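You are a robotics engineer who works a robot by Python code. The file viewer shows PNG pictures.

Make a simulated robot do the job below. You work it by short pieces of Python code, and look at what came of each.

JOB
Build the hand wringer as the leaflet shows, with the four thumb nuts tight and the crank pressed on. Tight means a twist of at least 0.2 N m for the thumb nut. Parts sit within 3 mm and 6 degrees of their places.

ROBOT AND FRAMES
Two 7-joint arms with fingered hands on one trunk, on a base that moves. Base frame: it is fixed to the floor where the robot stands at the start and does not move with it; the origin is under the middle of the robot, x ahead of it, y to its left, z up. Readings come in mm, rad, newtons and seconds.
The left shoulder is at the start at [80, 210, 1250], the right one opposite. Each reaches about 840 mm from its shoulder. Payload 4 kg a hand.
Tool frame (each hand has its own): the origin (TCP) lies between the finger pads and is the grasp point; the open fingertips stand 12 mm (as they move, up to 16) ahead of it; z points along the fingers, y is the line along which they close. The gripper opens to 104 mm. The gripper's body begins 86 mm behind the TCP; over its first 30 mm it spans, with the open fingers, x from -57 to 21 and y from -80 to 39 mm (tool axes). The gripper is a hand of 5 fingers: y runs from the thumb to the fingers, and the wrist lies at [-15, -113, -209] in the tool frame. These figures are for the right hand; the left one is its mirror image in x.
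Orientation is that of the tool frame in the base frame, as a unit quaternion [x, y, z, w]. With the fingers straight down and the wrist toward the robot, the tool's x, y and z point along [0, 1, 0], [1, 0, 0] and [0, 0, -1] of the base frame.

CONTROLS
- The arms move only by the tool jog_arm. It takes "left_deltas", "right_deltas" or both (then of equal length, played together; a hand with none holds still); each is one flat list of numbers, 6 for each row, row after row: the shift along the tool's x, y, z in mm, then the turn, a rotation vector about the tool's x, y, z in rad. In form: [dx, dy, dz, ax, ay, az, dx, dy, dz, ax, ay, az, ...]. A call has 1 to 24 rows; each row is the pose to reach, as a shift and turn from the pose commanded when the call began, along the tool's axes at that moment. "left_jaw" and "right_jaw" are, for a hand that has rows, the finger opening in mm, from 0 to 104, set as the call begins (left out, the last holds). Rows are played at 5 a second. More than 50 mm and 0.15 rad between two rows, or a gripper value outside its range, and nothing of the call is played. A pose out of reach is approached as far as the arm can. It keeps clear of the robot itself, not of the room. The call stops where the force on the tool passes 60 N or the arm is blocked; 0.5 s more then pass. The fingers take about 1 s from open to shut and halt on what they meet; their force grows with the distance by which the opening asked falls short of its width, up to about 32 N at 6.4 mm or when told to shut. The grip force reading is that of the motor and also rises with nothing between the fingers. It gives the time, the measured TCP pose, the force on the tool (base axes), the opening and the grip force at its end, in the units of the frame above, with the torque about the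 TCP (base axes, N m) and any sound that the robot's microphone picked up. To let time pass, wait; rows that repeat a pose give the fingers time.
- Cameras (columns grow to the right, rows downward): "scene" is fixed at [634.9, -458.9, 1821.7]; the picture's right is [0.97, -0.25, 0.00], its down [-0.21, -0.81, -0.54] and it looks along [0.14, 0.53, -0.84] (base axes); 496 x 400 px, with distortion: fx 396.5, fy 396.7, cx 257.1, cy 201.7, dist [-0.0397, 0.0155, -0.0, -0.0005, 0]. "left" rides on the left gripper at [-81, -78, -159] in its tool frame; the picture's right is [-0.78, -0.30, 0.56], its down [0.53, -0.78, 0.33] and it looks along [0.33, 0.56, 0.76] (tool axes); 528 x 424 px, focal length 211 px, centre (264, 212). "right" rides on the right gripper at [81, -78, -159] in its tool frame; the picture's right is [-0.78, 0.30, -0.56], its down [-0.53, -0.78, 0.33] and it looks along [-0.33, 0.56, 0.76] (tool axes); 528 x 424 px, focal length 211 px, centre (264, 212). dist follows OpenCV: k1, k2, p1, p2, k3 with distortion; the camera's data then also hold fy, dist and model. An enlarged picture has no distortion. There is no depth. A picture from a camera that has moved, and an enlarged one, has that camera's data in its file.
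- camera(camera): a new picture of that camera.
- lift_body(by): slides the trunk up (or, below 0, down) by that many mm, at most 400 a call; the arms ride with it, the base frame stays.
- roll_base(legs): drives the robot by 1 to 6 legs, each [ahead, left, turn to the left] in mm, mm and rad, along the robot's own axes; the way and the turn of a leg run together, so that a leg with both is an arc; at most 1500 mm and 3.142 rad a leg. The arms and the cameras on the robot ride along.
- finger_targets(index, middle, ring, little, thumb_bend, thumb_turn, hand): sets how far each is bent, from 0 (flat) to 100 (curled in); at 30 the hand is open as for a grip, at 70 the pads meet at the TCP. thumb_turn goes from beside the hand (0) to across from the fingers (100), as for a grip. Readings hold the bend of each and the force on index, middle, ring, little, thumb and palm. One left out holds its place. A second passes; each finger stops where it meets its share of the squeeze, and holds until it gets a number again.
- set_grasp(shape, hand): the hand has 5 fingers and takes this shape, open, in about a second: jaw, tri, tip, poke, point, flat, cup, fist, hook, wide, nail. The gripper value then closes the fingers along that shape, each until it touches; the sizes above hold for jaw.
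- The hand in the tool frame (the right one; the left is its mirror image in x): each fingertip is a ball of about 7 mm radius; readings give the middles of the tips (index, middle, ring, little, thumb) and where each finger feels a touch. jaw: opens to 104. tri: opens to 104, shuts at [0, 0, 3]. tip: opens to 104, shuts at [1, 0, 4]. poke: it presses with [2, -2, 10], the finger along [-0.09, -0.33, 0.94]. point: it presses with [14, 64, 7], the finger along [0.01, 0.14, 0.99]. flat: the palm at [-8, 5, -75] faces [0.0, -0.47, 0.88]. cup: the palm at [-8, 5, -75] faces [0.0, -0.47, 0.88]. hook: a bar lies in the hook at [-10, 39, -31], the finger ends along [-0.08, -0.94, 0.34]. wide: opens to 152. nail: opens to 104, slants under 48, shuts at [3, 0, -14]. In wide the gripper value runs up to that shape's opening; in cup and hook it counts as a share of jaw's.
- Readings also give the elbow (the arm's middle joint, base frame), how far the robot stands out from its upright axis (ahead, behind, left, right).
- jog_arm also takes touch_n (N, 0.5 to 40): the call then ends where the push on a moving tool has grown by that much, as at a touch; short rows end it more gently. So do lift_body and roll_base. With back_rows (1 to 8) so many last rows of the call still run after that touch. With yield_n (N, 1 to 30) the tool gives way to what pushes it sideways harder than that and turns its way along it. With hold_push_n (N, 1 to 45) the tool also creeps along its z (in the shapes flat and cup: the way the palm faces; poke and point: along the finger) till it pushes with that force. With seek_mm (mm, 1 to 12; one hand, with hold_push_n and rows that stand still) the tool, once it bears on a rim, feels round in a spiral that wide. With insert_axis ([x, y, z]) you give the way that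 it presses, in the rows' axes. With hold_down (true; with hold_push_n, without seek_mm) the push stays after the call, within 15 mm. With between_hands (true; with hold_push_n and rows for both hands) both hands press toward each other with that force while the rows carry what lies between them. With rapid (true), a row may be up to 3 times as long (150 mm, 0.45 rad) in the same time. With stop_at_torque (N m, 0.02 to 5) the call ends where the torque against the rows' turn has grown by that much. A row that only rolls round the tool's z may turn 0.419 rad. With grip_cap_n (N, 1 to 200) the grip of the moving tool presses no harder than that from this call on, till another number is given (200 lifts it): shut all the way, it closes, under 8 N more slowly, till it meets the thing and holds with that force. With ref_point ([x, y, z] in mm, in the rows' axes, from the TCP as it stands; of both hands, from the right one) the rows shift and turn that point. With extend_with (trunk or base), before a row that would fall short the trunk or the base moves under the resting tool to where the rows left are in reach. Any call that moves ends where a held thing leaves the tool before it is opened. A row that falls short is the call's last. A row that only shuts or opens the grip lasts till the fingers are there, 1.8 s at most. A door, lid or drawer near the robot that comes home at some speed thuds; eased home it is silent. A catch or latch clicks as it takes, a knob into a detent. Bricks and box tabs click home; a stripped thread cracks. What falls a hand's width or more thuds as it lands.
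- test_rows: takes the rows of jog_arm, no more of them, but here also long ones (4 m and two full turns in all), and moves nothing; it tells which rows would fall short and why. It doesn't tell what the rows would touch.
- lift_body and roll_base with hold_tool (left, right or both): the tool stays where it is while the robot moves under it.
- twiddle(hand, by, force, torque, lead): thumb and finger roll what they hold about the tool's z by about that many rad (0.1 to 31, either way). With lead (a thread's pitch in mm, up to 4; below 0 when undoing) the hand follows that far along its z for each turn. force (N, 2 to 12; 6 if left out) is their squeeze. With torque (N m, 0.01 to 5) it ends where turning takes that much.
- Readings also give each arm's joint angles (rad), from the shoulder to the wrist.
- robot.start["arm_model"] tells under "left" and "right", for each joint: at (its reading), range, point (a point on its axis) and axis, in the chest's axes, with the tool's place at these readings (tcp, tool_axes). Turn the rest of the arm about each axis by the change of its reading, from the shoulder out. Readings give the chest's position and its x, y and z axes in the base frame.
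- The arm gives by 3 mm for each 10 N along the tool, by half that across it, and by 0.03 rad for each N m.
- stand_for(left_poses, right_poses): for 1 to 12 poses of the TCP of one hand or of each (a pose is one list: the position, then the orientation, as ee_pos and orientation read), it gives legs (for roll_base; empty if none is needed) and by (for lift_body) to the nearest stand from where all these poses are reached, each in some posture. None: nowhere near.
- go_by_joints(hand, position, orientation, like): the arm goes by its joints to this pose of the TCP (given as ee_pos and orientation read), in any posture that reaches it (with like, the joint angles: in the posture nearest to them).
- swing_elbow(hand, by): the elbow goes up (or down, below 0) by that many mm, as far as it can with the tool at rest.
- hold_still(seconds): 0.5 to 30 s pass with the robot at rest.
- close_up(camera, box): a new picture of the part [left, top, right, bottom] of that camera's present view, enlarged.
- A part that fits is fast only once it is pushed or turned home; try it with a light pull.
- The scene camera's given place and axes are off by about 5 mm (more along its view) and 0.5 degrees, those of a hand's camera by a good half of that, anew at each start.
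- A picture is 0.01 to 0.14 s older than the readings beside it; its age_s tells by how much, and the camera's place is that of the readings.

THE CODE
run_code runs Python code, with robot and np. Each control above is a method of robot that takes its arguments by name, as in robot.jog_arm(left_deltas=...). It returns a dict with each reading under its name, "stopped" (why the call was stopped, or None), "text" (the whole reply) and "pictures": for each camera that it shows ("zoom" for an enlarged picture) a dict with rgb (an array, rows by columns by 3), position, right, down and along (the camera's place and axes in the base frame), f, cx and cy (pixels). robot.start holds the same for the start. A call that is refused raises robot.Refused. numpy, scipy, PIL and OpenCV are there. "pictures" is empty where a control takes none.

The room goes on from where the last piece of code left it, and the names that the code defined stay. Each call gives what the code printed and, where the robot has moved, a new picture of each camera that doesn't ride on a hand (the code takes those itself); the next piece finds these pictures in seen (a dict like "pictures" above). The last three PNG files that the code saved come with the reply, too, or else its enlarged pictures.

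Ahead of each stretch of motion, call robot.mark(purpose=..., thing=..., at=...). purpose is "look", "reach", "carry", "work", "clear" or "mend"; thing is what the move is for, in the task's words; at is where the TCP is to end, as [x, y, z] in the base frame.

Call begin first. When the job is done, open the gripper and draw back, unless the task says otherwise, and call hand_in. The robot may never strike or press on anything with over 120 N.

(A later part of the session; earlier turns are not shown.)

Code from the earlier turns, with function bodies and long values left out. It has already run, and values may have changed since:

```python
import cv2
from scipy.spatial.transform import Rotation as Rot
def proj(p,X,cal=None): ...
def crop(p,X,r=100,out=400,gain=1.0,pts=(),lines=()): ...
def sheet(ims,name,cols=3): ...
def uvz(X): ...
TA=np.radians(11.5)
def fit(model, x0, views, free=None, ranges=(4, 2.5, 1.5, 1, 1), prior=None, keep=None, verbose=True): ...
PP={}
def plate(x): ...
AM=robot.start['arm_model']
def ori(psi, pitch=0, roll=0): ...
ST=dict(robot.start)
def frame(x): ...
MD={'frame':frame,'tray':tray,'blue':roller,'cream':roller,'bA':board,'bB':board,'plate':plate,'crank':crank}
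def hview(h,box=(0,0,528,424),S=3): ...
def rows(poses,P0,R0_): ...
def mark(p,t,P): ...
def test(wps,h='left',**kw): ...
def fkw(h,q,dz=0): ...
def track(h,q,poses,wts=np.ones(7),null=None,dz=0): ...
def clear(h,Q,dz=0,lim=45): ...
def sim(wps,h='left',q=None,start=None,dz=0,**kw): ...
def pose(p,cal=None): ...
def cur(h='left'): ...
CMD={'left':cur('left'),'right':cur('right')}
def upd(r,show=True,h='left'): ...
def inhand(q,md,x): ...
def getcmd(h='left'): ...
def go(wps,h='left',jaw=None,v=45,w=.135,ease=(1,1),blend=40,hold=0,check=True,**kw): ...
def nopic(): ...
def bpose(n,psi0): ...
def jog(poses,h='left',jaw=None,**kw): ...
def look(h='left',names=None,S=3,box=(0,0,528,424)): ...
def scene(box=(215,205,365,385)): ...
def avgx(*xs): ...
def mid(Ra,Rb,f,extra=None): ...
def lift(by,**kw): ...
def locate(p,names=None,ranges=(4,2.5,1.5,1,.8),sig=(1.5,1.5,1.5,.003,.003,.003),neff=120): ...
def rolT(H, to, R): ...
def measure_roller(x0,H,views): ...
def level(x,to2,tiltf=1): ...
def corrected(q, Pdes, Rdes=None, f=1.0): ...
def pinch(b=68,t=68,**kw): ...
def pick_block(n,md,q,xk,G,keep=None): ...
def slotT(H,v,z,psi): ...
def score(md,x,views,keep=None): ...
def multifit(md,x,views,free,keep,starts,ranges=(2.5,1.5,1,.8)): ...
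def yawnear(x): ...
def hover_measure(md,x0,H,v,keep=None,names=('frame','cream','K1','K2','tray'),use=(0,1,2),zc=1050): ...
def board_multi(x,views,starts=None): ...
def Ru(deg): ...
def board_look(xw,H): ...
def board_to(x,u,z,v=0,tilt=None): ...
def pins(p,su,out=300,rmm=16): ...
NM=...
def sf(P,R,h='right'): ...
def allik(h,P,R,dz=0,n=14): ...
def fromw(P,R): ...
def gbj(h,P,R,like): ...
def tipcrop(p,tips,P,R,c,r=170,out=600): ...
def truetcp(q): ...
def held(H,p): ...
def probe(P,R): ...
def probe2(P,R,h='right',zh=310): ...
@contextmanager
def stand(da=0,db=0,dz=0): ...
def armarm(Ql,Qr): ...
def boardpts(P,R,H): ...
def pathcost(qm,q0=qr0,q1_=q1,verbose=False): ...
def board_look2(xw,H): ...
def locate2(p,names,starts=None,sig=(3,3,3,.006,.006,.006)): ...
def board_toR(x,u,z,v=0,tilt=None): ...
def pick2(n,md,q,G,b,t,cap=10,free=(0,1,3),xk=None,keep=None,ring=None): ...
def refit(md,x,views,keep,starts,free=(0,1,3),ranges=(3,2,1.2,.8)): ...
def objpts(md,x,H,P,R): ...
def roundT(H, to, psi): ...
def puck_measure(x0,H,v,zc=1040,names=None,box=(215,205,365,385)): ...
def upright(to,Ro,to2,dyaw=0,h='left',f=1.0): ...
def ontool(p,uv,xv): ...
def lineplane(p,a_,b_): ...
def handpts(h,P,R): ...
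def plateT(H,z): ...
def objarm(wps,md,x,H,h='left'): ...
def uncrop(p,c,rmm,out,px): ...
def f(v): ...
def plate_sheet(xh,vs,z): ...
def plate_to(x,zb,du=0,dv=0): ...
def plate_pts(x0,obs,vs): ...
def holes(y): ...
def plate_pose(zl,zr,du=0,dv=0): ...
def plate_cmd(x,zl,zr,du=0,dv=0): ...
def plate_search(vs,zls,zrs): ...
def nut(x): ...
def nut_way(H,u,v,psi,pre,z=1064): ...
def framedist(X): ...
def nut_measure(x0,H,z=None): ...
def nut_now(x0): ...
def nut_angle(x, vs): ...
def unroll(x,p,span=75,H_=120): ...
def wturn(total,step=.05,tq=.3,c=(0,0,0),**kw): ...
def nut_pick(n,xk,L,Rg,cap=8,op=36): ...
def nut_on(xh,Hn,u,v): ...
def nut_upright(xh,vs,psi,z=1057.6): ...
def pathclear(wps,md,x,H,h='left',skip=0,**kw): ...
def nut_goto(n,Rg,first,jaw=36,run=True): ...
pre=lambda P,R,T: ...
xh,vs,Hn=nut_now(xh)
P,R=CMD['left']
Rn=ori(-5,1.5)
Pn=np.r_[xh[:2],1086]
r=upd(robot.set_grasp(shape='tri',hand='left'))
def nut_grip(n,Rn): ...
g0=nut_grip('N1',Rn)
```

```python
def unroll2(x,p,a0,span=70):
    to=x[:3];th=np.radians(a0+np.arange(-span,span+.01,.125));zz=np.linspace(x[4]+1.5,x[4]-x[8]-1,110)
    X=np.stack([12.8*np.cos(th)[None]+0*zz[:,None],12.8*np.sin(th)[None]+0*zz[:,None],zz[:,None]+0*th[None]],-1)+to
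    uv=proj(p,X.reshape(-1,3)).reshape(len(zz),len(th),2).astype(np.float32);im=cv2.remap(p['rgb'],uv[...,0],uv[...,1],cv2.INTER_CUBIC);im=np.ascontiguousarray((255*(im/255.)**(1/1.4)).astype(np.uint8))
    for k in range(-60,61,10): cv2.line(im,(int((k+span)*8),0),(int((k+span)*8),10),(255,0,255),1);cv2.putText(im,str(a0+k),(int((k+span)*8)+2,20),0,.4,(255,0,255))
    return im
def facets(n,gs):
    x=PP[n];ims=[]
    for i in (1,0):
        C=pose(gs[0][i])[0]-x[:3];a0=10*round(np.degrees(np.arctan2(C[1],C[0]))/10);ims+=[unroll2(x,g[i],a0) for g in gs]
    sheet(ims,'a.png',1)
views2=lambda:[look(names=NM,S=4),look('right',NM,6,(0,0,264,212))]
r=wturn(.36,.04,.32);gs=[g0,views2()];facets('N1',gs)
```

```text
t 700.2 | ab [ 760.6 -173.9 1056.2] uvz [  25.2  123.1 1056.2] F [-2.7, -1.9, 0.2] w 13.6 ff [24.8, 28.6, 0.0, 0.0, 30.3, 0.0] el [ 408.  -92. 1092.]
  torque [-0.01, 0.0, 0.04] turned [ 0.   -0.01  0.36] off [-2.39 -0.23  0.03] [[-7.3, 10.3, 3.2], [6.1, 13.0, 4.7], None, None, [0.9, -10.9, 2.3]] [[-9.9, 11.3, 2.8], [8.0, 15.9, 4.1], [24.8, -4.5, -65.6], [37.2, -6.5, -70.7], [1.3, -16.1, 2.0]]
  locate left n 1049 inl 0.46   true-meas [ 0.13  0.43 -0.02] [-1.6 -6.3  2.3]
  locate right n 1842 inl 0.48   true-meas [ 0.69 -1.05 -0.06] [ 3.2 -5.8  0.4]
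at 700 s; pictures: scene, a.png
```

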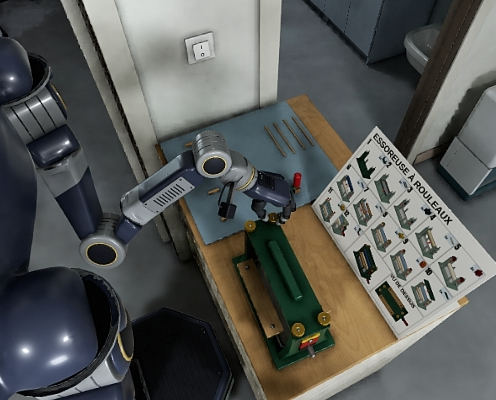

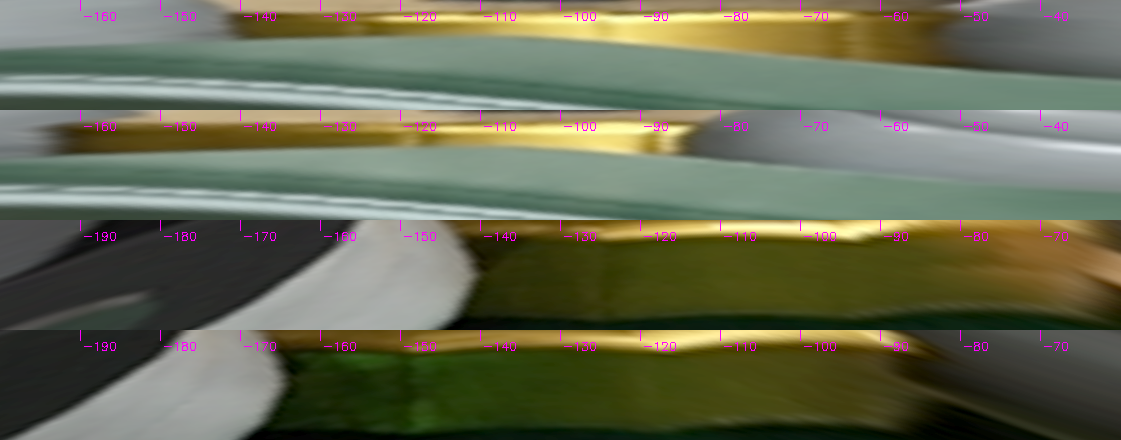

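```python
print(ST["left joints allow a turn about the tool's z of"])
r=wturn(.7,.05,.28);gs.append(views2());facets('N1',gs[-2:])
```

```text
[1.222, -3.316]
t 702.8 | ab [ 769.3 -175.9 1058.8] uvz [  34.   121.7 1058.8] F [9.4, 0.4, -1.2] w 4.8 ff [0.0, 9.2, 0.0, 0.0, 0.0, 0.1] el [ 450.  -97. 1101.]
  > stopped in row 12 (left hand): the held thing left the tool; the commanded pose is now the measured one
  torque [-0.01, -0.06, -0.04] turned [-0.03 -0.01  0.49] off [3.1  2.05 0.34] [None, [6.5, -0.1, 5.6], None, None, None] [[-6.5, 11.1, 4.3], [11.4, 3.2, 1.2], [24.8, -4.5, -65.6], [37.2, -6.5, -70.7], [-11.4, 9.3, -6.1]]
  locate left n 1398 inl 0.33   true-meas [ 1.03  0.29 -0.01] [-0.6 -5.1 -2.8]
  locate right n 1851 inl 0.48   true-meas [ 0.75 -0.02  0.89] [ 2.5 -4.9  1. ]
at 703 s; pictures: scene, a.png
```

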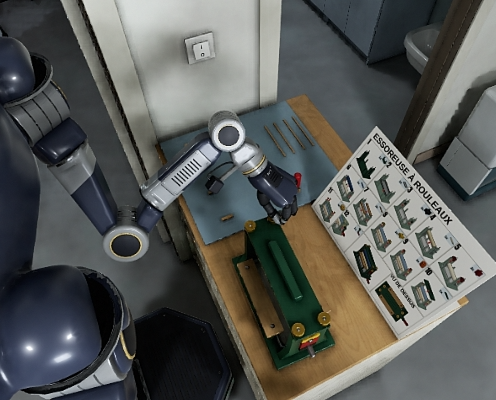

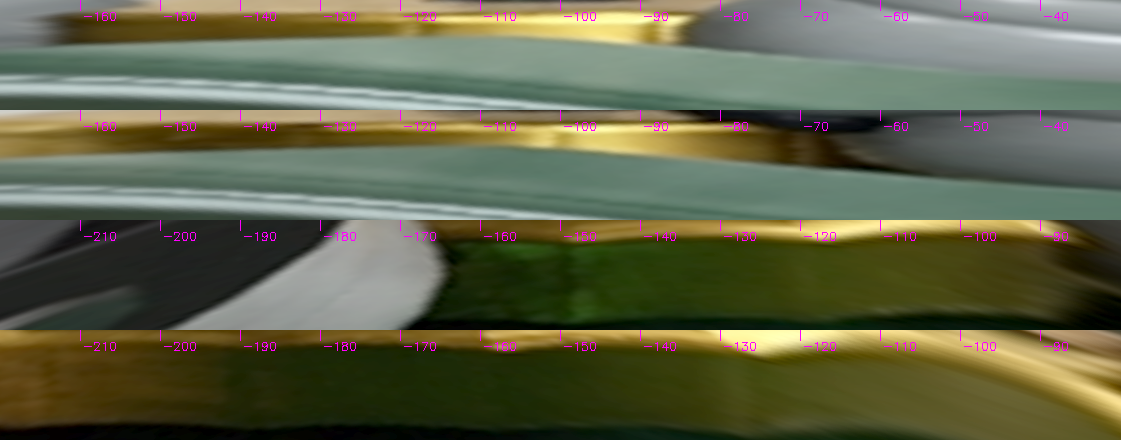

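```python
P,R=CMD['left'];print(uvz(P),uvz(cur()[0]))
mark('mend','thumb nut',P+[0,0,35])
r=jog([(P+[0,0,d],R) for d in (6,15,25,32,35)],jaw=40)
Sx=scene();Rr=look('right',NM,6,(0,0,264,212))
yf=fit(frame,PP['frame'],[Sx],free=[0,1,3],ranges=(3,2,1.2,.8));print(yf[:4]-PP['frame'][:4])
P,R=CMD['left']
for n in ('N1','N3','N2'):
    c=np.r_[PP[n][:2],1052]
    for ps0 in (-45,-60,-80):
        R1=ori(ps0,0,60);R2=ori(ps0-40,0,60);G=(c-R1@[0,0,3.7],R1)
        print(n,ps0,end=' ');Q=sim([(G[0]+[0,0,45],R1,15),G,(c-R2@[0,0,3.7],R2)]);print('     ',np.round(Q[-1],2))
nopic()
```

```text
[  30.62  120.06 1058.51] [  33.97  121.66 1058.85]
t 704.4 | ab [ 764.5 -177.  1094.2] uvz [  29.2  120.3 1094.2] F [0.3, 0.1, 0.4] w 41.2 ff [0.0, 0.0, 0.0, 0.1, 0.0, 0.1] el [ 469. -111. 1115.]
  locate right n 1845 inl 0.49   true-meas [ 1.06 -1.01  0.3 ] [ 3.1 -5.7  0.5]
fit [772.1, -144.03, 864.5, 7.92, 40.83, 13.63, 15.37, 164.58, 51.1, 149.75, 74.05, 6.82, 81.82] med 0.32
[0.11 0.16 0.   0.03]
N1 -45   left clear: {} mg 0.26(j6,row 0) end 0.42 el [ 371.  123. 1078.]
      [-1.45 -0.26  0.76  2.02  0.01 -0.67 -1.05]
N1 -60   left clear: {} mg 0.15(j1,row 15) end 0.15 el [ 399.  172. 1098.]
      [-1.72 -0.45  1.11  1.99  0.65 -0.61 -1.49]
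N1 -80   left clear: {} mg 0.00(j1,row 16) end 0.00 el [ 400.  116. 1075.]
      [-1.86 -0.27  1.6   1.83  1.22 -1.1  -2.24]
N3 -45   left clear: {} mg 0.23(j1,row 16) end 0.23 el [ 395.  194. 1111.]
      [-1.64 -0.51  0.64  2.14 -0.39 -0.72 -0.47]
N3 -60   left clear: {} mg 0.03(j1,row 15) end 0.03 el [ 440.  252. 1163.]
      [-1.83 -0.79  0.85  2.13  0.   -0.46 -0.62]
N3 -80   left clear: {} mg 0.01(j1,row 16) end 0.01 el [ 447.  269. 1186.]
      [-1.85 -0.9   1.05  2.    1.45 -0.42 -2.01]
N2 -45   left clear: {} mg 0.28(j6,row 0) end 0.39 el [ 398.  -57. 1077.]
      [-1.48  0.37  0.28  1.48 -0.8  -0.86 -0.49]
N2 -60   left clear: {} mg 0.28(j6,row 0) end 0.49 el [ 402.  -28. 1069.]
      [-1.38  0.27  0.29  1.6  -0.34 -0.71 -0.96]
N2 -80   left clear: {} mg 0.27(j6,row 0) end 0.70 el [ 411.  -18. 1068.]
      [-1.17  0.24  0.29  1.63  0.43 -0.79 -1.75]
at 704 s; pictures: scene, x.png
```

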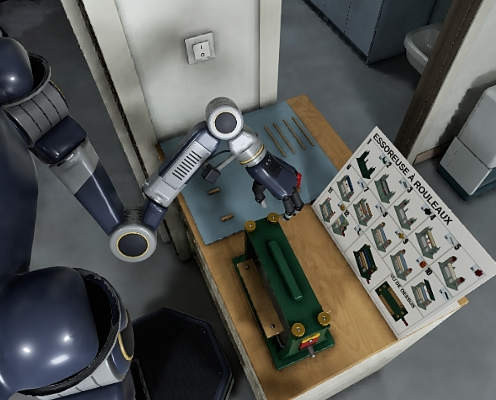

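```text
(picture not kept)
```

```python
r=upd(robot.set_grasp(shape='tip',hand='left'));CMD['left']=getcmd('left')
def side_pose(n,psi,rho=50,dz=0):
    Rn=ori(psi,1.5,rho);return np.r_[PP[n][:2],1052+dz]-Rn@[0,0,3.7],Rn
def side_clear(n,psis,rho=50):
    for psi in psis:
        P,R=side_pose(n,psi,rho);X=np.array([[0,24,4],[-2,33,-10],[-4,41,-33],[0,-25,3],[0,-37,-19],[0,-44,-40],[0,-50,-58],[9,1,-34],[-15,30,-80]])@R.T+P
        d=framedist(X);d.pop(n);c=framedist((P+R@[-81,-78,-159])[None]);print('  ',psi,{k:round(v-8) for k,v in d.items() if v<30},'cam',round(min(c.values())-28))
side_clear('N1',(-52,-70,-85))
G=side_pose('N1',-52);P,R=CMD['left']
wps=[(G[0]+[0,0,45],mid(R,G[1],.7),15),(G[0]+[0,0,22],G[1])]
Q=sim(wps+[G,side_pose('N1',-88)]);print(np.round(Q[-1],2));test(wps+[G,side_pose('N1',-88)])
mark('work','thumb nut',G[0])
r=go(wps,jaw=35)
L=look(names=NM,S=4);Rr=look('right',NM,6,(0,0,264,212));Sx=scene()
H=inhand(L,nut,PP['N1']);print(H[0]+H[1]@[0,0,10.7],ST['left_joint angles'])
sheet([crop(L,PP['N1'][:3]+[0,0,25],330,620,1.3),crop(Rr,PP['N1'][:3]+[0,0,25],260,620,1.3),crop(Sx,PP['N1'][:3]+[0,0,25],260,620,1.3)],'a.png')
```

```text
t 705.3 | ab [ 764.5 -176.9 1094.1] uvz [  29.3  120.3 1094.1] F [0.2, -0.5, -0.6] w 99.7 ff [0.1, 0.1, 0.0, 0.1, 0.0, 0.0] el [ 469. -111. 1115.]
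   -52 {'upright': 17, 'stud': 12, 'plate': 3, 'N3': 7} cam 101
   -70 {'upright': 19, 'stud': 12, 'plate': 3, 'N3': 18} cam 102
   -85 {'upright': 20, 'stud': 13, 'plate': 3} cam 104
  left clear: {} mg 0.26(j6,row 0) end 0.54 el [ 370.   72. 1067.]
[-1.3  -0.1   0.83  2.02  0.35 -0.93 -1.37]
14 rows: every row is in reach
  left clear: {} mg 0.26(j6,row 0) end 0.45 el [ 388.    8. 1064.]
t 707.4 | ab [ 760.2 -174.8 1076.1] uvz [  24.8  122.2 1076.1] F [0.5, 0.4, 0.0] w 35.0 ff [0.0, 0.0, 0.0, 0.0, 0.1, 0.1] el [ 382.    8. 1067.]
   meas-cmd [-0.9  -0.65 -0.33] mrad [-0.3  0.2  2.4]
  locate left n 837 inl 0.51   true-meas [0.49 2.36 1.14] [-1.8 -2.8 -2.9]
  locate right n 1849 inl 0.49   true-meas [ 1.1  -0.95  0.3 ] [ 3.  -5.5  0.7]
[-18.27   0.6   17.39] [-1.422, 0.131, 0.593, 1.936, -0.705, -1.182, -0.435]
at 707 s; pictures: scene, a.png
```

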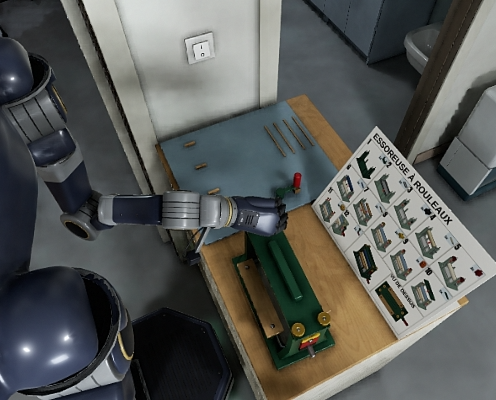

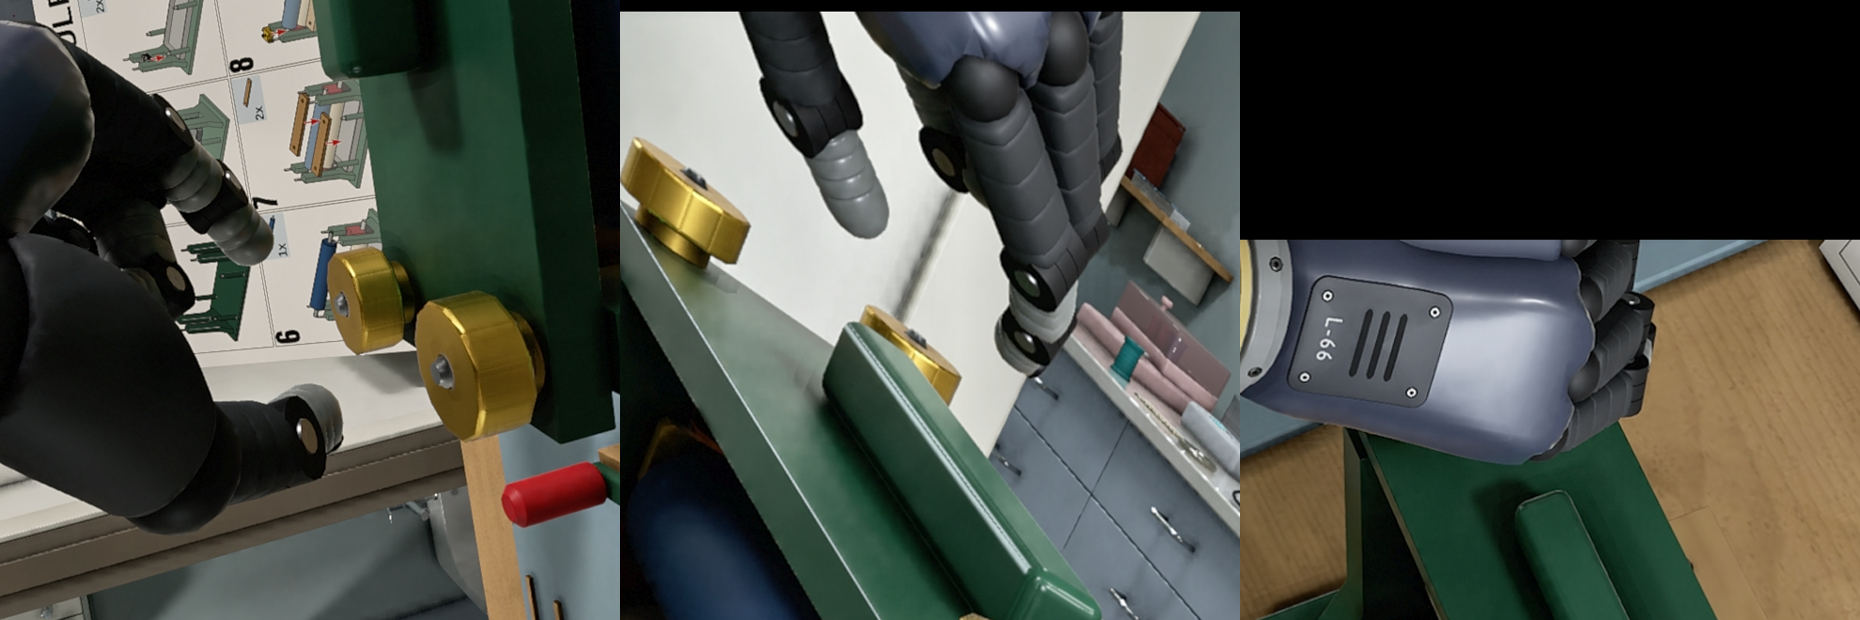

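```python
def side_grip(n,G,L,cap=20):
    Pg=corrected(L,G[0],f=.7);P,R=CMD['left']
    r=go([(Pg+[0,0,10],G[1],5),(Pg,G[1])],v=7,check=False,touch_n=3)
    if r['stopped']: return None
    L=look(names=NM,S=4);Pt,Rt=truetcp(L);t=np.array(ST['left_fingertips']);m=Pt+Rt@((t[0]+t[4])/2);d=np.r_[PP[n][:2],1052]-m;print(' centre error (tool axes)',Rt.T@d)
    P,R=CMD['left']
    if np.linalg.norm(d)>1.3: jog([(P+d*.7,R)]);P,R=CMD['left']
    r=jog([(P,R)],jaw=0,grip_cap_n=cap);print(ST['left_fingertips'][0],ST['left_fingertips'][4],ST['left_touch'],ST['left_wrist_torque'])
    return views2()
def sturn(n,total,step=.04,tq=.25,**kw):
    P,R=CMD['left'];t=np.array(ST['left_fingertips']);c=P+R@[0,(t[0,1]+t[4,1])/2,3.7];ps=[]
    for a_ in np.arange(1,int(round(total/step))+1)*step:
        D=Rot.from_rotvec([0,0,-a_]).as_matrix();ps.append((c+D@(P-c),D@R))
    R0_=cur()[1];r=jog(ps,stop_at_torque=tq,**kw)
    print('  torque',ST['left_wrist_torque'],'turned',np.round(Rot.from_matrix(cur()[1]@R0_.T).as_rotvec(),3),'off',cur()[0]-CMD['left'][0],ST['left_touch'],ST['left_fingertips'][0],ST['left_fingertips'][4]);return r
g0=side_grip('N1',G,L)
r=sturn('N1',.32);gs=[g0,views2()];facets('N1',gs)
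```

```text
t 709.1 | ab [ 761.7 -176.4 1053.9] uvz [  26.4  120.7 1053.9] F [-0.5, 0.2, 0.1] w 35.4 ff [0.1, 0.0, 0.0, 0.0, 0.1, 0.1] el [ 380.   22. 1066.]
   meas-cmd [ 0.62 -0.72  0.14] mrad [-1.8  1.5  4.4]
  locate left n 957 inl 0.52   true-meas [0.18 2.05 0.23] [ 1.1 -2.3 -2.7]
 centre error (tool axes) [-0.89  0.13 -0.91]
t 710.6 | ab [ 760.3 -176.6 1053.7] uvz [  25.   120.4 1053.7] F [-0.3, -2.5, -0.3] w 19.3 ff [18.2, 0.0, 0.0, 0.0, 18.2, 0.0] el [ 380.   22. 1066.]
[0.0, 15.4, 5.0] [-0.1, -19.1, 3.6] [[-0.4, 10.2, 4.0], None, None, None, [0.1, -14.2, 3.4]] [0.02, 0.0, 0.01]
  locate left n 968 inl 0.53   true-meas [1.16 1.81 0.21] [ 1.  -1.3 -3.9]
  locate right n 1857 inl 0.50   true-meas [ 1.13 -0.94  0.32] [ 3.1 -5.7  0.5]
t 712.5 | ab [ 759.2 -175.9 1055. ] uvz [  23.9  121.1 1055. ] F [-2.0, -1.3, -0.8] w 19.1 ff [18.2, 0.0, 0.0, 0.1, 17.5, 0.0] el [ 376.   64. 1071.]
  torque [-0.01, 0.02, 0.04] turned [ 0.   -0.   -0.32] off [-0.87 -1.04  1.24] [[0.3, 11.4, 3.7], None, None, None, [0.3, -13.9, 3.3]] [0.0, 15.4, 5.0] [-0.2, -17.6, 1.3]
  locate left n 1500 inl 0.49   true-meas [ 0.87  2.28 -0.41] [-1.1 -3.8  0.1]
  locate right n 1845 inl 0.49   true-meas [ 1.27 -0.96  0.32] [ 3.6 -3.9  1.2]
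at 713 s; pictures: scene, a.png
```

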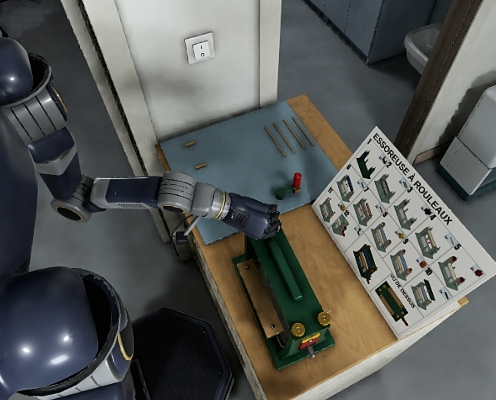

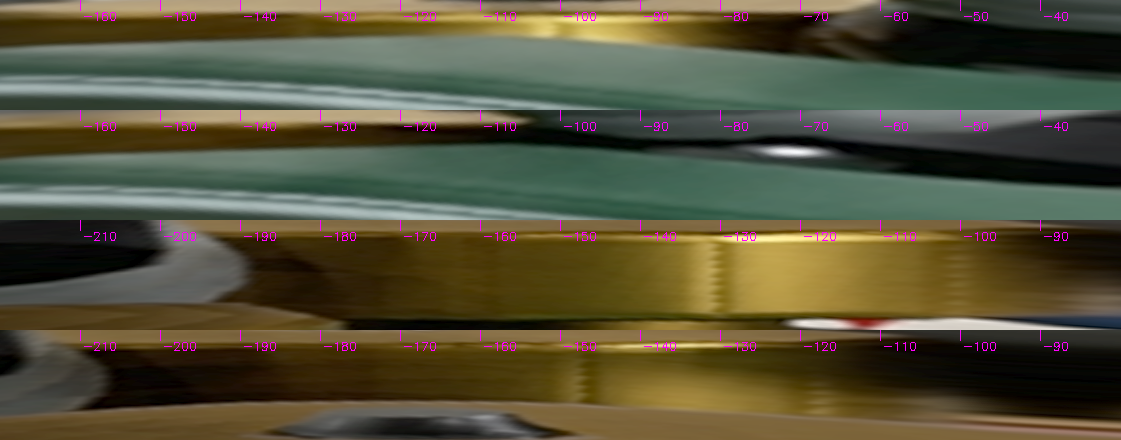

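```python
side_clear('N1',(-90,-100,-110));test([side_pose('N1',-85),side_pose('N1',-105)]);Q=sim([side_pose('N1',-85),side_pose('N1',-105)]);print(np.round(Q[-1],2))
r=sturn('N1',.55,.05);gs.append(views2());facets('N1',gs[-2:]);print(ST['left_joint angles'])
```

```text
-90 {'upright': 20, 'stud': 13, 'plate': 3} cam 106
   -100 {'upright': 20, 'stud': 13, 'plate': 3} cam 112
   -110 {'upright': 20, 'stud': 13, 'plate': 3, 'N3': 19} cam 119
7 rows: every row is in reach
  left clear: {} mg 0.53(j1,row 0) end 0.62 el [ 380.   25. 1063.]
[-1.18  0.04  1.    1.94  0.75 -1.25 -1.93]
t 715.1 | ab [ 758.7 -171.8 1053.2] uvz [  23.1  125.1 1053.2] F [-4.4, -0.8, 0.0] w 19.1 ff [19.1, 0.0, 0.1, 0.0, 18.9, 0.0] el [ 371.   42. 1069.]
  torque [-0.01, 0.01, 0.0] turned [ 0.    0.   -0.55] off [-1.21  1.53 -0.66] [[0.5, 11.7, 4.0], None, None, None, [-0.1, -14.5, 4.3]] [0.0, 15.4, 5.0] [-0.2, -17.6, 1.3]
  locate left n 1706 inl 0.45   true-meas [0.95 0.04 1.47] [-0.5 -4.4 -0.7]
  locate right n 1842 inl 0.47   true-meas [ 1.21 -1.12  0.33] [ 3.7 -4.2  1.1]
[-1.19, -0.017, 0.935, 1.967, 0.705, -1.147, -1.826]
at 715 s; pictures: scene, a.png
```

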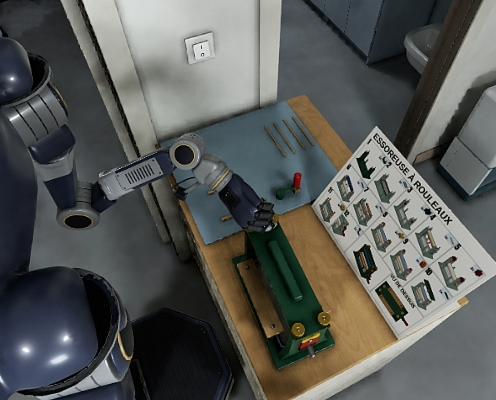

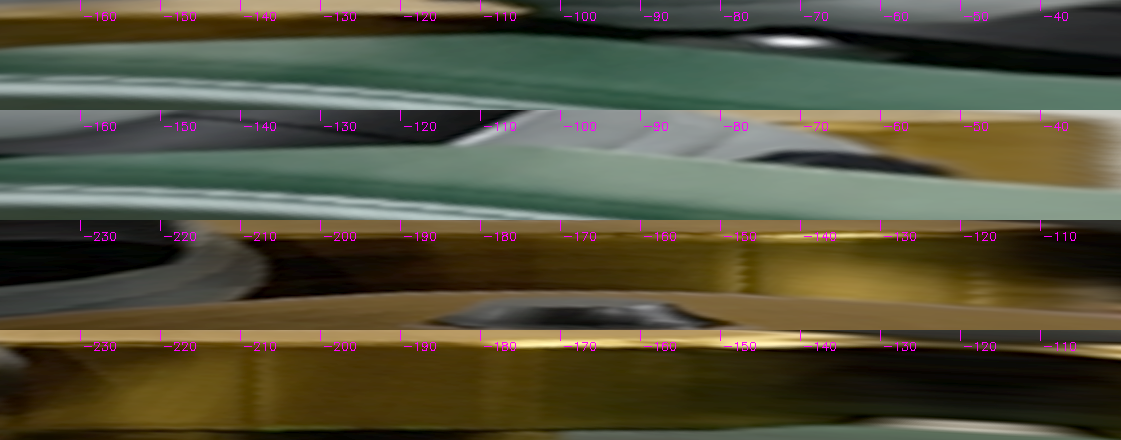

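```python
for g in gs:
    o=[]
    for n in ('N1','N3'):
        y=PP[n].copy();y[6:8]=0;y=fit(nut,y,[g[0]],free=[2],ranges=(1.2,.8,.6),verbose=False);o.append(round(y[2],2))
    y=fit(plate,PP['plate'],[g[0]],free=[2],ranges=(1.2,.8,.6),verbose=False);print(o,'plate top',round(y[2],2))
Rr=gs[-1][1]
for n in ('N1','N2','N3','N4'):
    y=PP[n].copy();y[6:8]=0;y=fit(nut,y,[Rr],free=[2],ranges=(1.2,.8,.6),verbose=False);print(n,round(y[2],2))
L6=hview('left',(180,150,400,330),6)
sheet([crop(L6,PP['N1'][:3]+[0,0,5],170,800,1.5),crop(L6,PP['N3'][:3]+[0,0,5],210,800,1.5)],'a.png')
```

```text
[np.float64(1041.41), np.float64(1041.31)] plate top 1041.14
[np.float64(1041.26), np.float64(1041.25)] plate top 1041.2
[np.float64(1041.41), np.float64(1041.29)] plate top 1040.91
N1 1041.4
N2 1041.35
N3 1041.35
N4 1041.25
at 715 s; pictures: a.png
```

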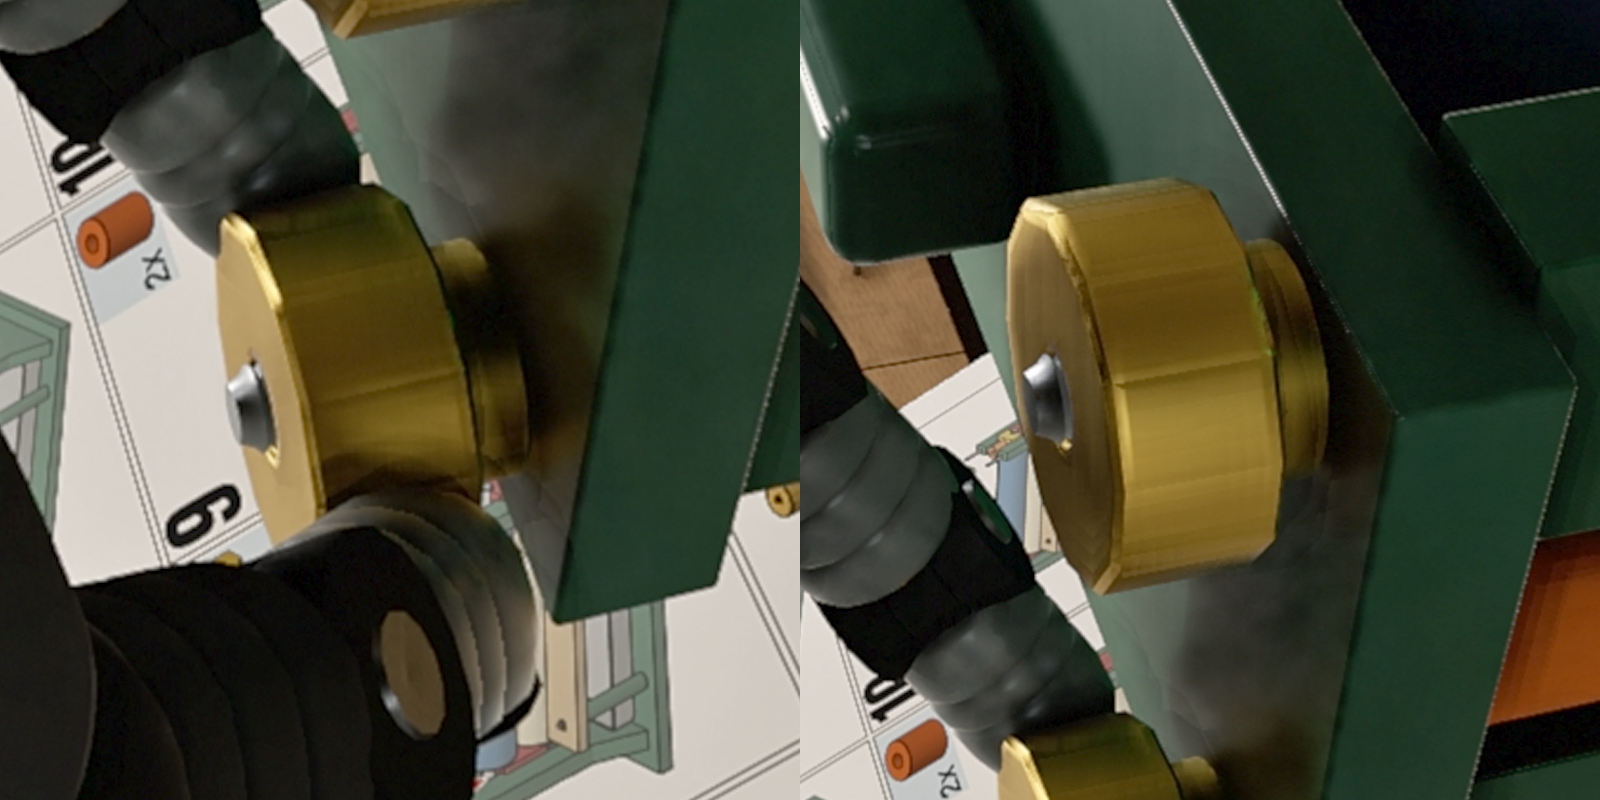

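```python
import inspect
side_clear('N1',[-50,-60,-100,-115,-130,-145,-160,-175])
print(np.array(AM['left']['range']))
P,R=CMD['left'];t=np.array(ST['left_fingertips']);c=P+R@[0,(t[0,1]+t[4,1])/2,3.7]
q=ST['left_joint angles']
ps=[]
for a_ in np.arange(1,16)*0.1:
    D=Rot.from_rotvec([0,0,-a_]).as_matrix();ps.append((c+D@(P-c),D@R))
Q=track('left',q,ps)
for a_,qq,p in zip(np.arange(1,16)*0.1,Q,ps): print(round(a_,1),np.round(qq,2),round(np.linalg.norm(fkw('left',qq)[0]-p[0]),1))
clear('left',Q)
print(robot.test_rows(left_deltas=rows(ps,P,R))['text'])
print(t,ST['left_wrist_torque'],ST['left_ft_force'])
```

```text
-50 {'upright': 17, 'stud': 12, 'plate': 3, 'N3': 6} cam 99
   -60 {'upright': 18, 'stud': 12, 'plate': 3, 'N3': 11} cam 103
   -100 {'upright': 20, 'stud': 13, 'plate': 3} cam 112
   -115 {'upright': 19, 'stud': 13, 'plate': 3, 'N3': 15} cam 123
   -130 {'upright': 18, 'stud': 12, 'plate': 3, 'N3': 8} cam 136
   -145 {'upright': 17, 'stud': 8, 'plate': 3, 'N3': 5} cam 151
   -160 {'upright': 17, 'stud': 10, 'plate': 3, 'N3': 1} cam 156
   -175 {'upright': 17, 'stud': 11, 'plate': 3, 'N3': 3} cam 156
[[-1.87  1.87]
 [-1.15  2.16]
 [-2.57  2.57]
 [ 0.03  2.57]
 [-2.86  2.86]
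 [-2.01  2.01]
 [-3.    3.  ]]
0.1 [-1.14  0.07  0.99  1.92  0.77 -1.3  -1.99] 0.0
0.2 [-1.07  0.16  1.02  1.88  0.8  -1.46 -2.13] 0.0
0.3 [-0.99  0.24  1.02  1.82  0.81 -1.61 -2.24] 0.0
0.4 [-0.91  0.32  1.    1.76  0.8  -1.74 -2.34] 0.0
0.5 [-0.82  0.39  0.97  1.69  0.78 -1.86 -2.43] 0.0
0.6 [-0.75  0.45  0.93  1.62  0.75 -1.96 -2.51] 0.0
0.7 [-0.48  0.42  0.59  1.54  0.89 -1.96 -2.49] 0.0
0.8 [-0.22  0.44  0.25  1.46  1.02 -1.95 -2.49] 0.0
0.9 [-0.01  0.49 -0.04  1.38  1.14 -1.94 -2.51] 0.0
1.0 [-0.01  0.55 -0.06  1.29  1.15 -2.   -2.58] 0.0
1.1 [ 0.1   0.62 -0.27  1.2   1.26 -2.   -2.62] 0.0
1.2 [ 0.17  0.7  -0.44  1.11  1.37 -2.   -2.68] 0.0
1.3 [ 0.2   0.79 -0.6   1.01  1.48 -1.99 -2.75] 0.0
1.4 [ 0.21  0.88 -0.76  0.91  1.59 -1.99 -2.84] 0.0
1.5 [ 0.2   0.98 -0.92  0.81  1.71 -2.   -2.94] 0.0
  left clear: {} mg 0.00(j6,row 9) end 0.01 el [ 629.   96. 1187.]
every row is in reach
left fingertips at the last pose, as now bent (base frame): [[764.0, -20.0, 1053.0], [780.0, 23.0, 1100.0], [782.0, 18.0, 1116.0], [784.0, 15.0, 1129.0], [797.0, -16.0, 1053.0]]
[[  0.   15.4   5. ]
 [  8.7  -1.5 -58.7]
 [ 24.8  -4.4 -66.3]
 [ 37.3  -4.9 -71. ]
 [ -0.2 -17.6   1.3]] [-0.01, 0.01, 0.0] [-4.4, -0.8, 0.0]
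at 715 s; pictures: scene
```

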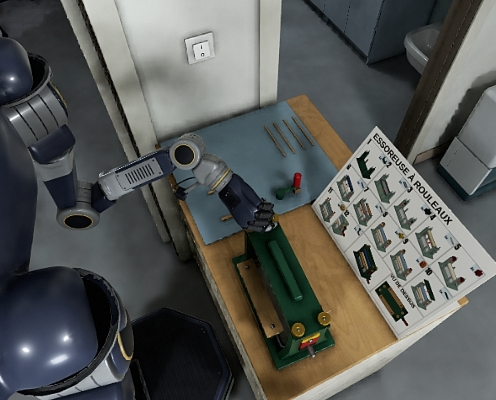

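```python
mark('work','thumb nut',CMD['left'][0])
r=sturn('N1',.56,step=.07,tq=.25)
print(ST['left_joint angles'])
g=views2();sheet([crop(p,PP['N1'][:3]+[0,0,12],300,600,1.3) for p in g],'a.png')
```

```text
t 717.1 | ab [ 758.5 -169.5 1052.9] uvz [  22.8  127.4 1052.9] F [-3.6, 0.1, 0.7] w 18.6 ff [18.7, 0.0, 0.0, 0.1, 18.4, 0.0] el [ 456.  -50. 1083.]
  torque [-0.02, 0.01, 0.03] turned [-0.   -0.   -0.56] off [-1.8   2.07 -0.95] [[0.4, 12.1, 4.4], None, None, None, [0.2, -13.2, 2.4]] [-0.2, 15.5, 3.9] [-0.2, -17.6, 1.3]
[-0.761, 0.401, 0.929, 1.656, 0.782, -1.906, -2.471]
  locate left n 1468 inl 0.44   true-meas [1.95 0.32 1.75] [ 1.5 -3.1 -1.9]
  locate right n 1842 inl 0.47   true-meas [ 1.27 -1.07  0.28] [ 3.6 -4.3  1. ]
at 717 s; pictures: scene, a.png
```

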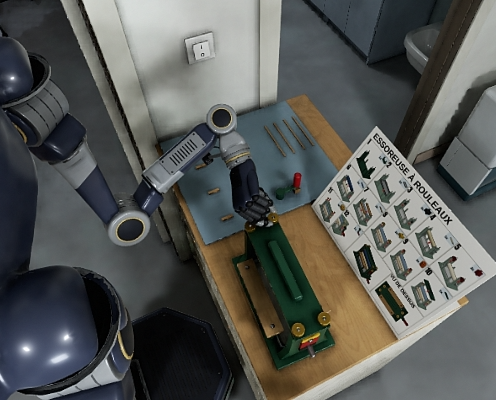

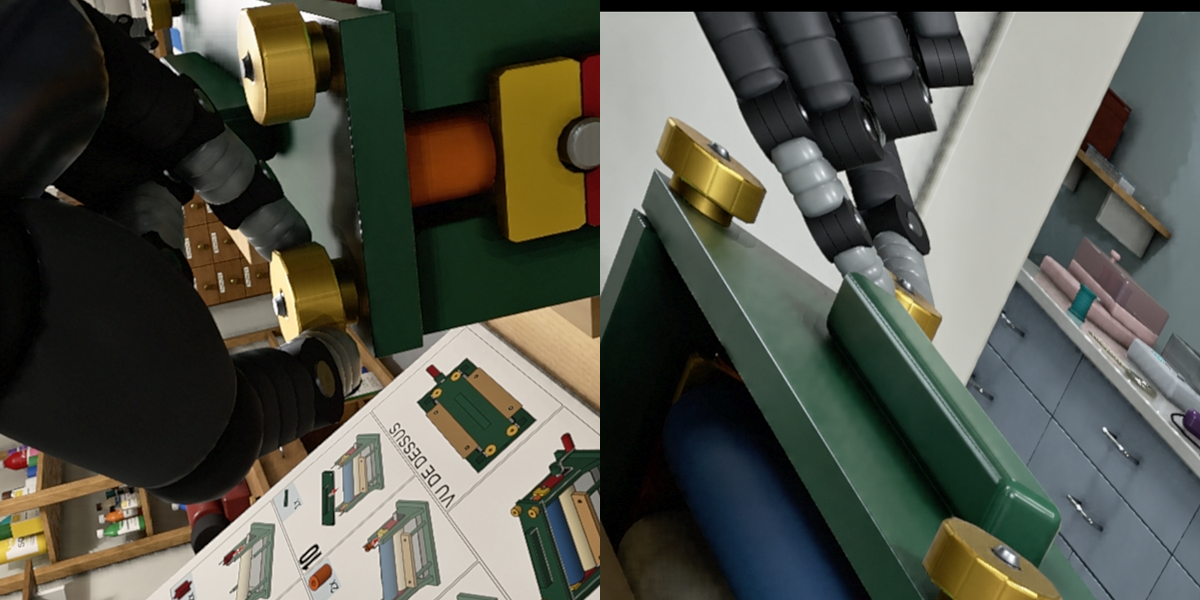

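```python
def psi_now(h='left'):
    y=CMD[h][1][:,1];return np.degrees(np.arctan2(y[1],y[0])-TA)
def swing_back(n,psi0,off=None,jaw=35,rho=50):
    P,R=CMD['left'];p1=psi_now();o1=P-side_pose(n,p1,rho)[0];o0=o1 if off is None else np.array(off,float)
    tot=abs(np.radians(psi0-p1));m=int(np.ceil(tot/.14))+2;u=np.ones(m);u[0]=.3;u[1]=.8;u[-1]=.4;u[-2]=.85;u=np.cumsum(u);u/=u[-1]
    ps=[(P,R)]
    for s_ in u:
        Pn,Rn=side_pose(n,p1+(psi0-p1)*s_,rho);ps.append((Pn+o1+(o0-o1)*s_,Rn))
    return jog(ps,jaw=jaw,touch_n=None) if False else jog(ps,jaw=jaw)
def side_close(n,cap=20,tol=1.6):
    L=look(names=NM,S=4);Pt,Rt=truetcp(L);t=np.array(ST['left_fingertips']);m=Pt+Rt@((t[0]+t[4])/2);d=np.r_[PP[n][:2],1052]-m;print(' centre error (tool axes)',Rt.T@d)
    P,R=CMD['left']
    if np.linalg.norm(d)>tol: jog([(P+d*.7,R),(P+d*.7,R)]);P,R=CMD['left']
    off=P-side_pose(n,psi_now())[0];print(' off',off)
    r=jog([(P,R)],jaw=0,grip_cap_n=cap);print(ST['left_fingertips'][0],ST['left_fingertips'][4],ST['left_touch'],ST['left_wrist_torque'])
    return off
print(psi_now(),CMD['left'][0]-side_pose('N1',psi_now())[0])
mark('work','thumb nut',side_pose('N1',-54)[0])
r=swing_back('N1',-54)
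print(ST['left_joint angles'])
offN1=side_close('N1')
g=views2();sheet([crop(p,PP['N1'][:3]+[0,0,12],300,600,1.3) for p in g],'a.png')
```

```text
-133.93296470370774 [-1.33 -1.57 -0.57]
t 720.9 | ab [ 758.5 -175.5 1054.6] uvz [  23.1  121.4 1054.6] F [0.4, -0.2, 0.4] w 33.8 ff [0.1, 0.0, 0.0, 0.0, 0.0, 0.1] el [ 381.   29. 1065.]
[-1.337, 0.063, 0.501, 1.908, -0.67, -1.115, -0.391]
  locate left n 980 inl 0.50   true-meas [1.97 2.51 0.58] [ 1.2 -2.5 -0.5]
 centre error (tool axes) [-1.15  0.83  0.64]
 off [-1.33 -1.57 -0.57]
t 722.9 | ab [ 758.2 -174.5 1053.2] uvz [  22.8  122.4 1053.2] F [-0.5, 2.0, 0.3] w 20.7 ff [17.0, 0.0, 0.0, 0.0, 19.3, 0.0] el [ 381.   29. 1068.]
[-0.6, 17.3, 3.7] [-0.3, -16.9, 1.7] [[0.6, 12.7, 2.8], None, None, None, [-0.9, -11.7, 2.8]] [0.01, -0.01, 0.01]
  locate left n 958 inl 0.54   true-meas [2.64 2.07 1.38] [ 1.  -1.9  0.9]
  locate right n 1847 inl 0.47   true-meas [2.04 0.86 0.3 ] [ 3.3 -4.3  1.3]
at 723 s; pictures: scene, a.png
```

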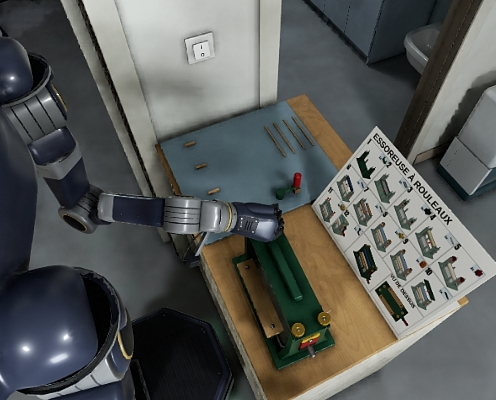

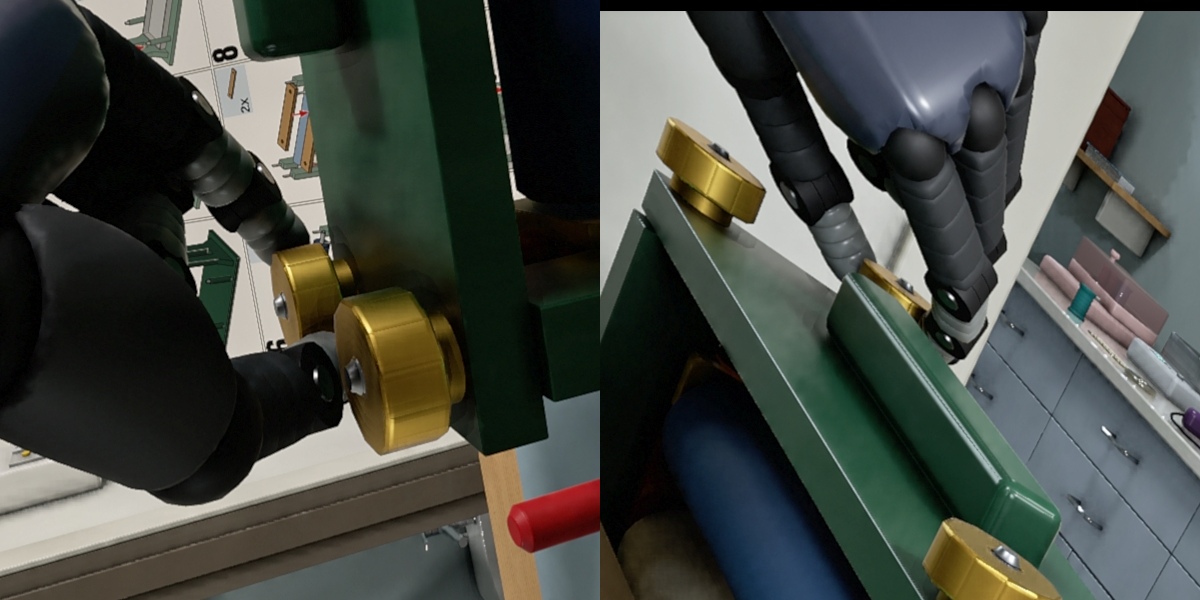

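```python
mark('work','thumb nut',side_pose('N1',-134)[0])
r=sturn('N1',1.40,step=.07,tq=.22)
print(ST['left_joint angles'],psi_now())
g=views2();sheet([crop(p,PP['N1'][:3]+[0,0,12],300,600,1.3) for p in g],'a.png')
```

```text
t 729.2 | ab [ 758.4 -168.4 1054. ] uvz [  22.6  128.5 1054. ] F [-6.2, 7.0, 0.5] w 20.1 ff [17.4, 0.0, 0.1, 0.1, 23.1, 0.1] el [ 462.  -54. 1086.]
  torque [0.08, 0.02, 0.17] turned [-0.   -0.   -1.39] off [-2.36  3.12  0.15] [[-0.1, 11.7, 3.6], None, None, None, [-1.1, -11.8, 4.4]] [0.3, 16.7, 4.0] [-4.1, -16.3, 1.8]
[-0.754, 0.405, 0.916, 1.656, 0.78, -1.908, -2.464] -134.21409131831527
  locate left n 1461 inl 0.47   true-meas [1.85 0.07 1.66] [-0.4 -0.6 -2.5]
  locate right n 1841 inl 0.46   true-meas [ 1.57  0.08 -0.36] [ 2.7 -4.8  1.4]
at 729 s; pictures: scene, a.png
```

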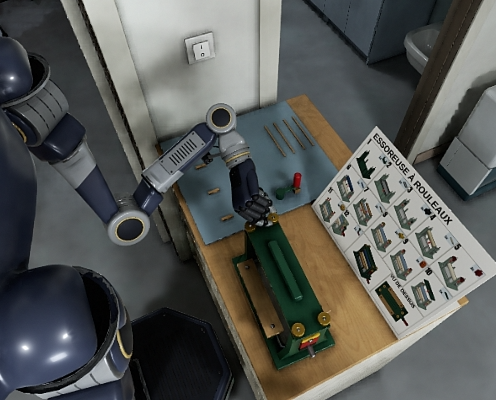

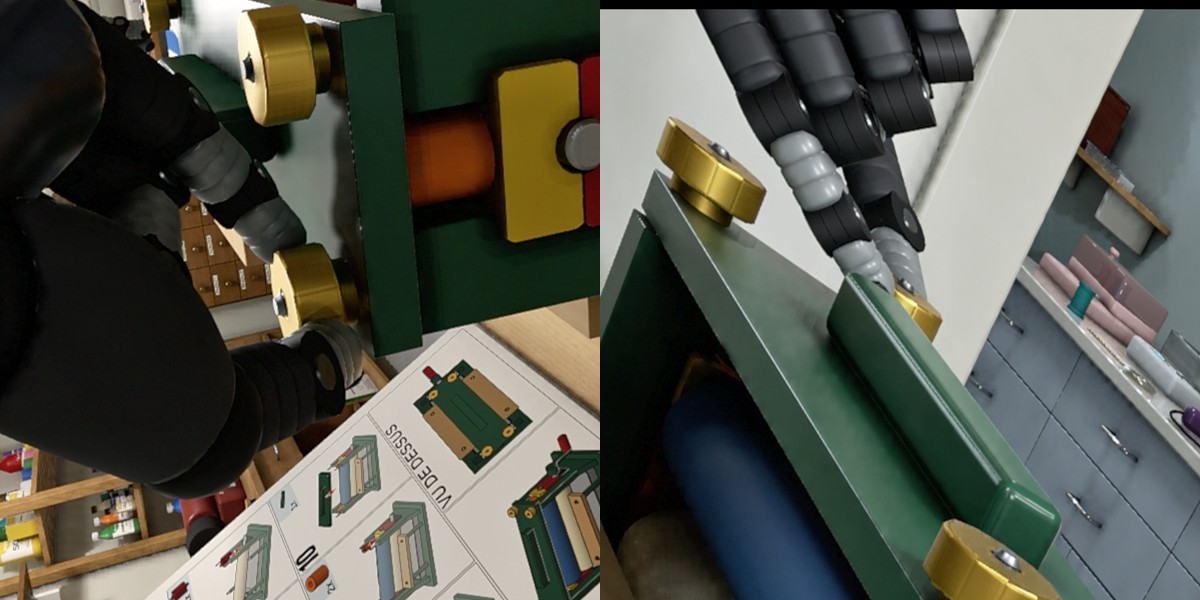

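```python
def ntorque(n):
    P=cur()[0]+[1.8,0.5,0];r_=(P-PP[n][:3])/1000;F=np.array(ST['left_ft_force']);T=np.array(ST['left_wrist_torque'])
    return T[2]+r_[0]*F[1]-r_[1]*F[0]
P,R=CMD['left']
r=sturn('N1',.2,step=.04,tq=.13)
print(ST['left_joint angles'],psi_now(),ntorque('N1'))
g2=views2();sheet([crop(p,PP['N1'][:3]+[0,0,12],300,600,1.3) for p in g2],'b.png')
```

```text
t 730.6 | ab [ 759.1 -167.7 1054. ] uvz [  23.3  129.2 1054. ] F [-5.1, 7.6, 0.1] w 20.5 ff [18.5, 0.0, 0.0, 0.0, 24.5, 0.0] el [ 490.  -27. 1091.]
  torque [0.0, -0.01, 0.24] turned [-0.  -0.  -0.2] off [-2.16  3.51  0.15] [[-0.8, 11.9, 3.3], None, None, None, [-0.8, -11.5, 3.7]] [-1.5, 16.2, 3.8] [-4.1, -16.3, 1.8]
[-0.463, 0.452, 0.597, 1.506, 0.873, -2.012, -2.538] -145.67324722093173 0.237091024071441
  locate left n 1249 inl 0.44   true-meas [1.94 0.3  1.87] [-1.5 -1.1 -2.2]
  locate right n 1845 inl 0.48   true-meas [ 1.43  0.36 -0.18] [ 2.9 -4.9  1.3]
at 731 s; pictures: scene, b.png
```

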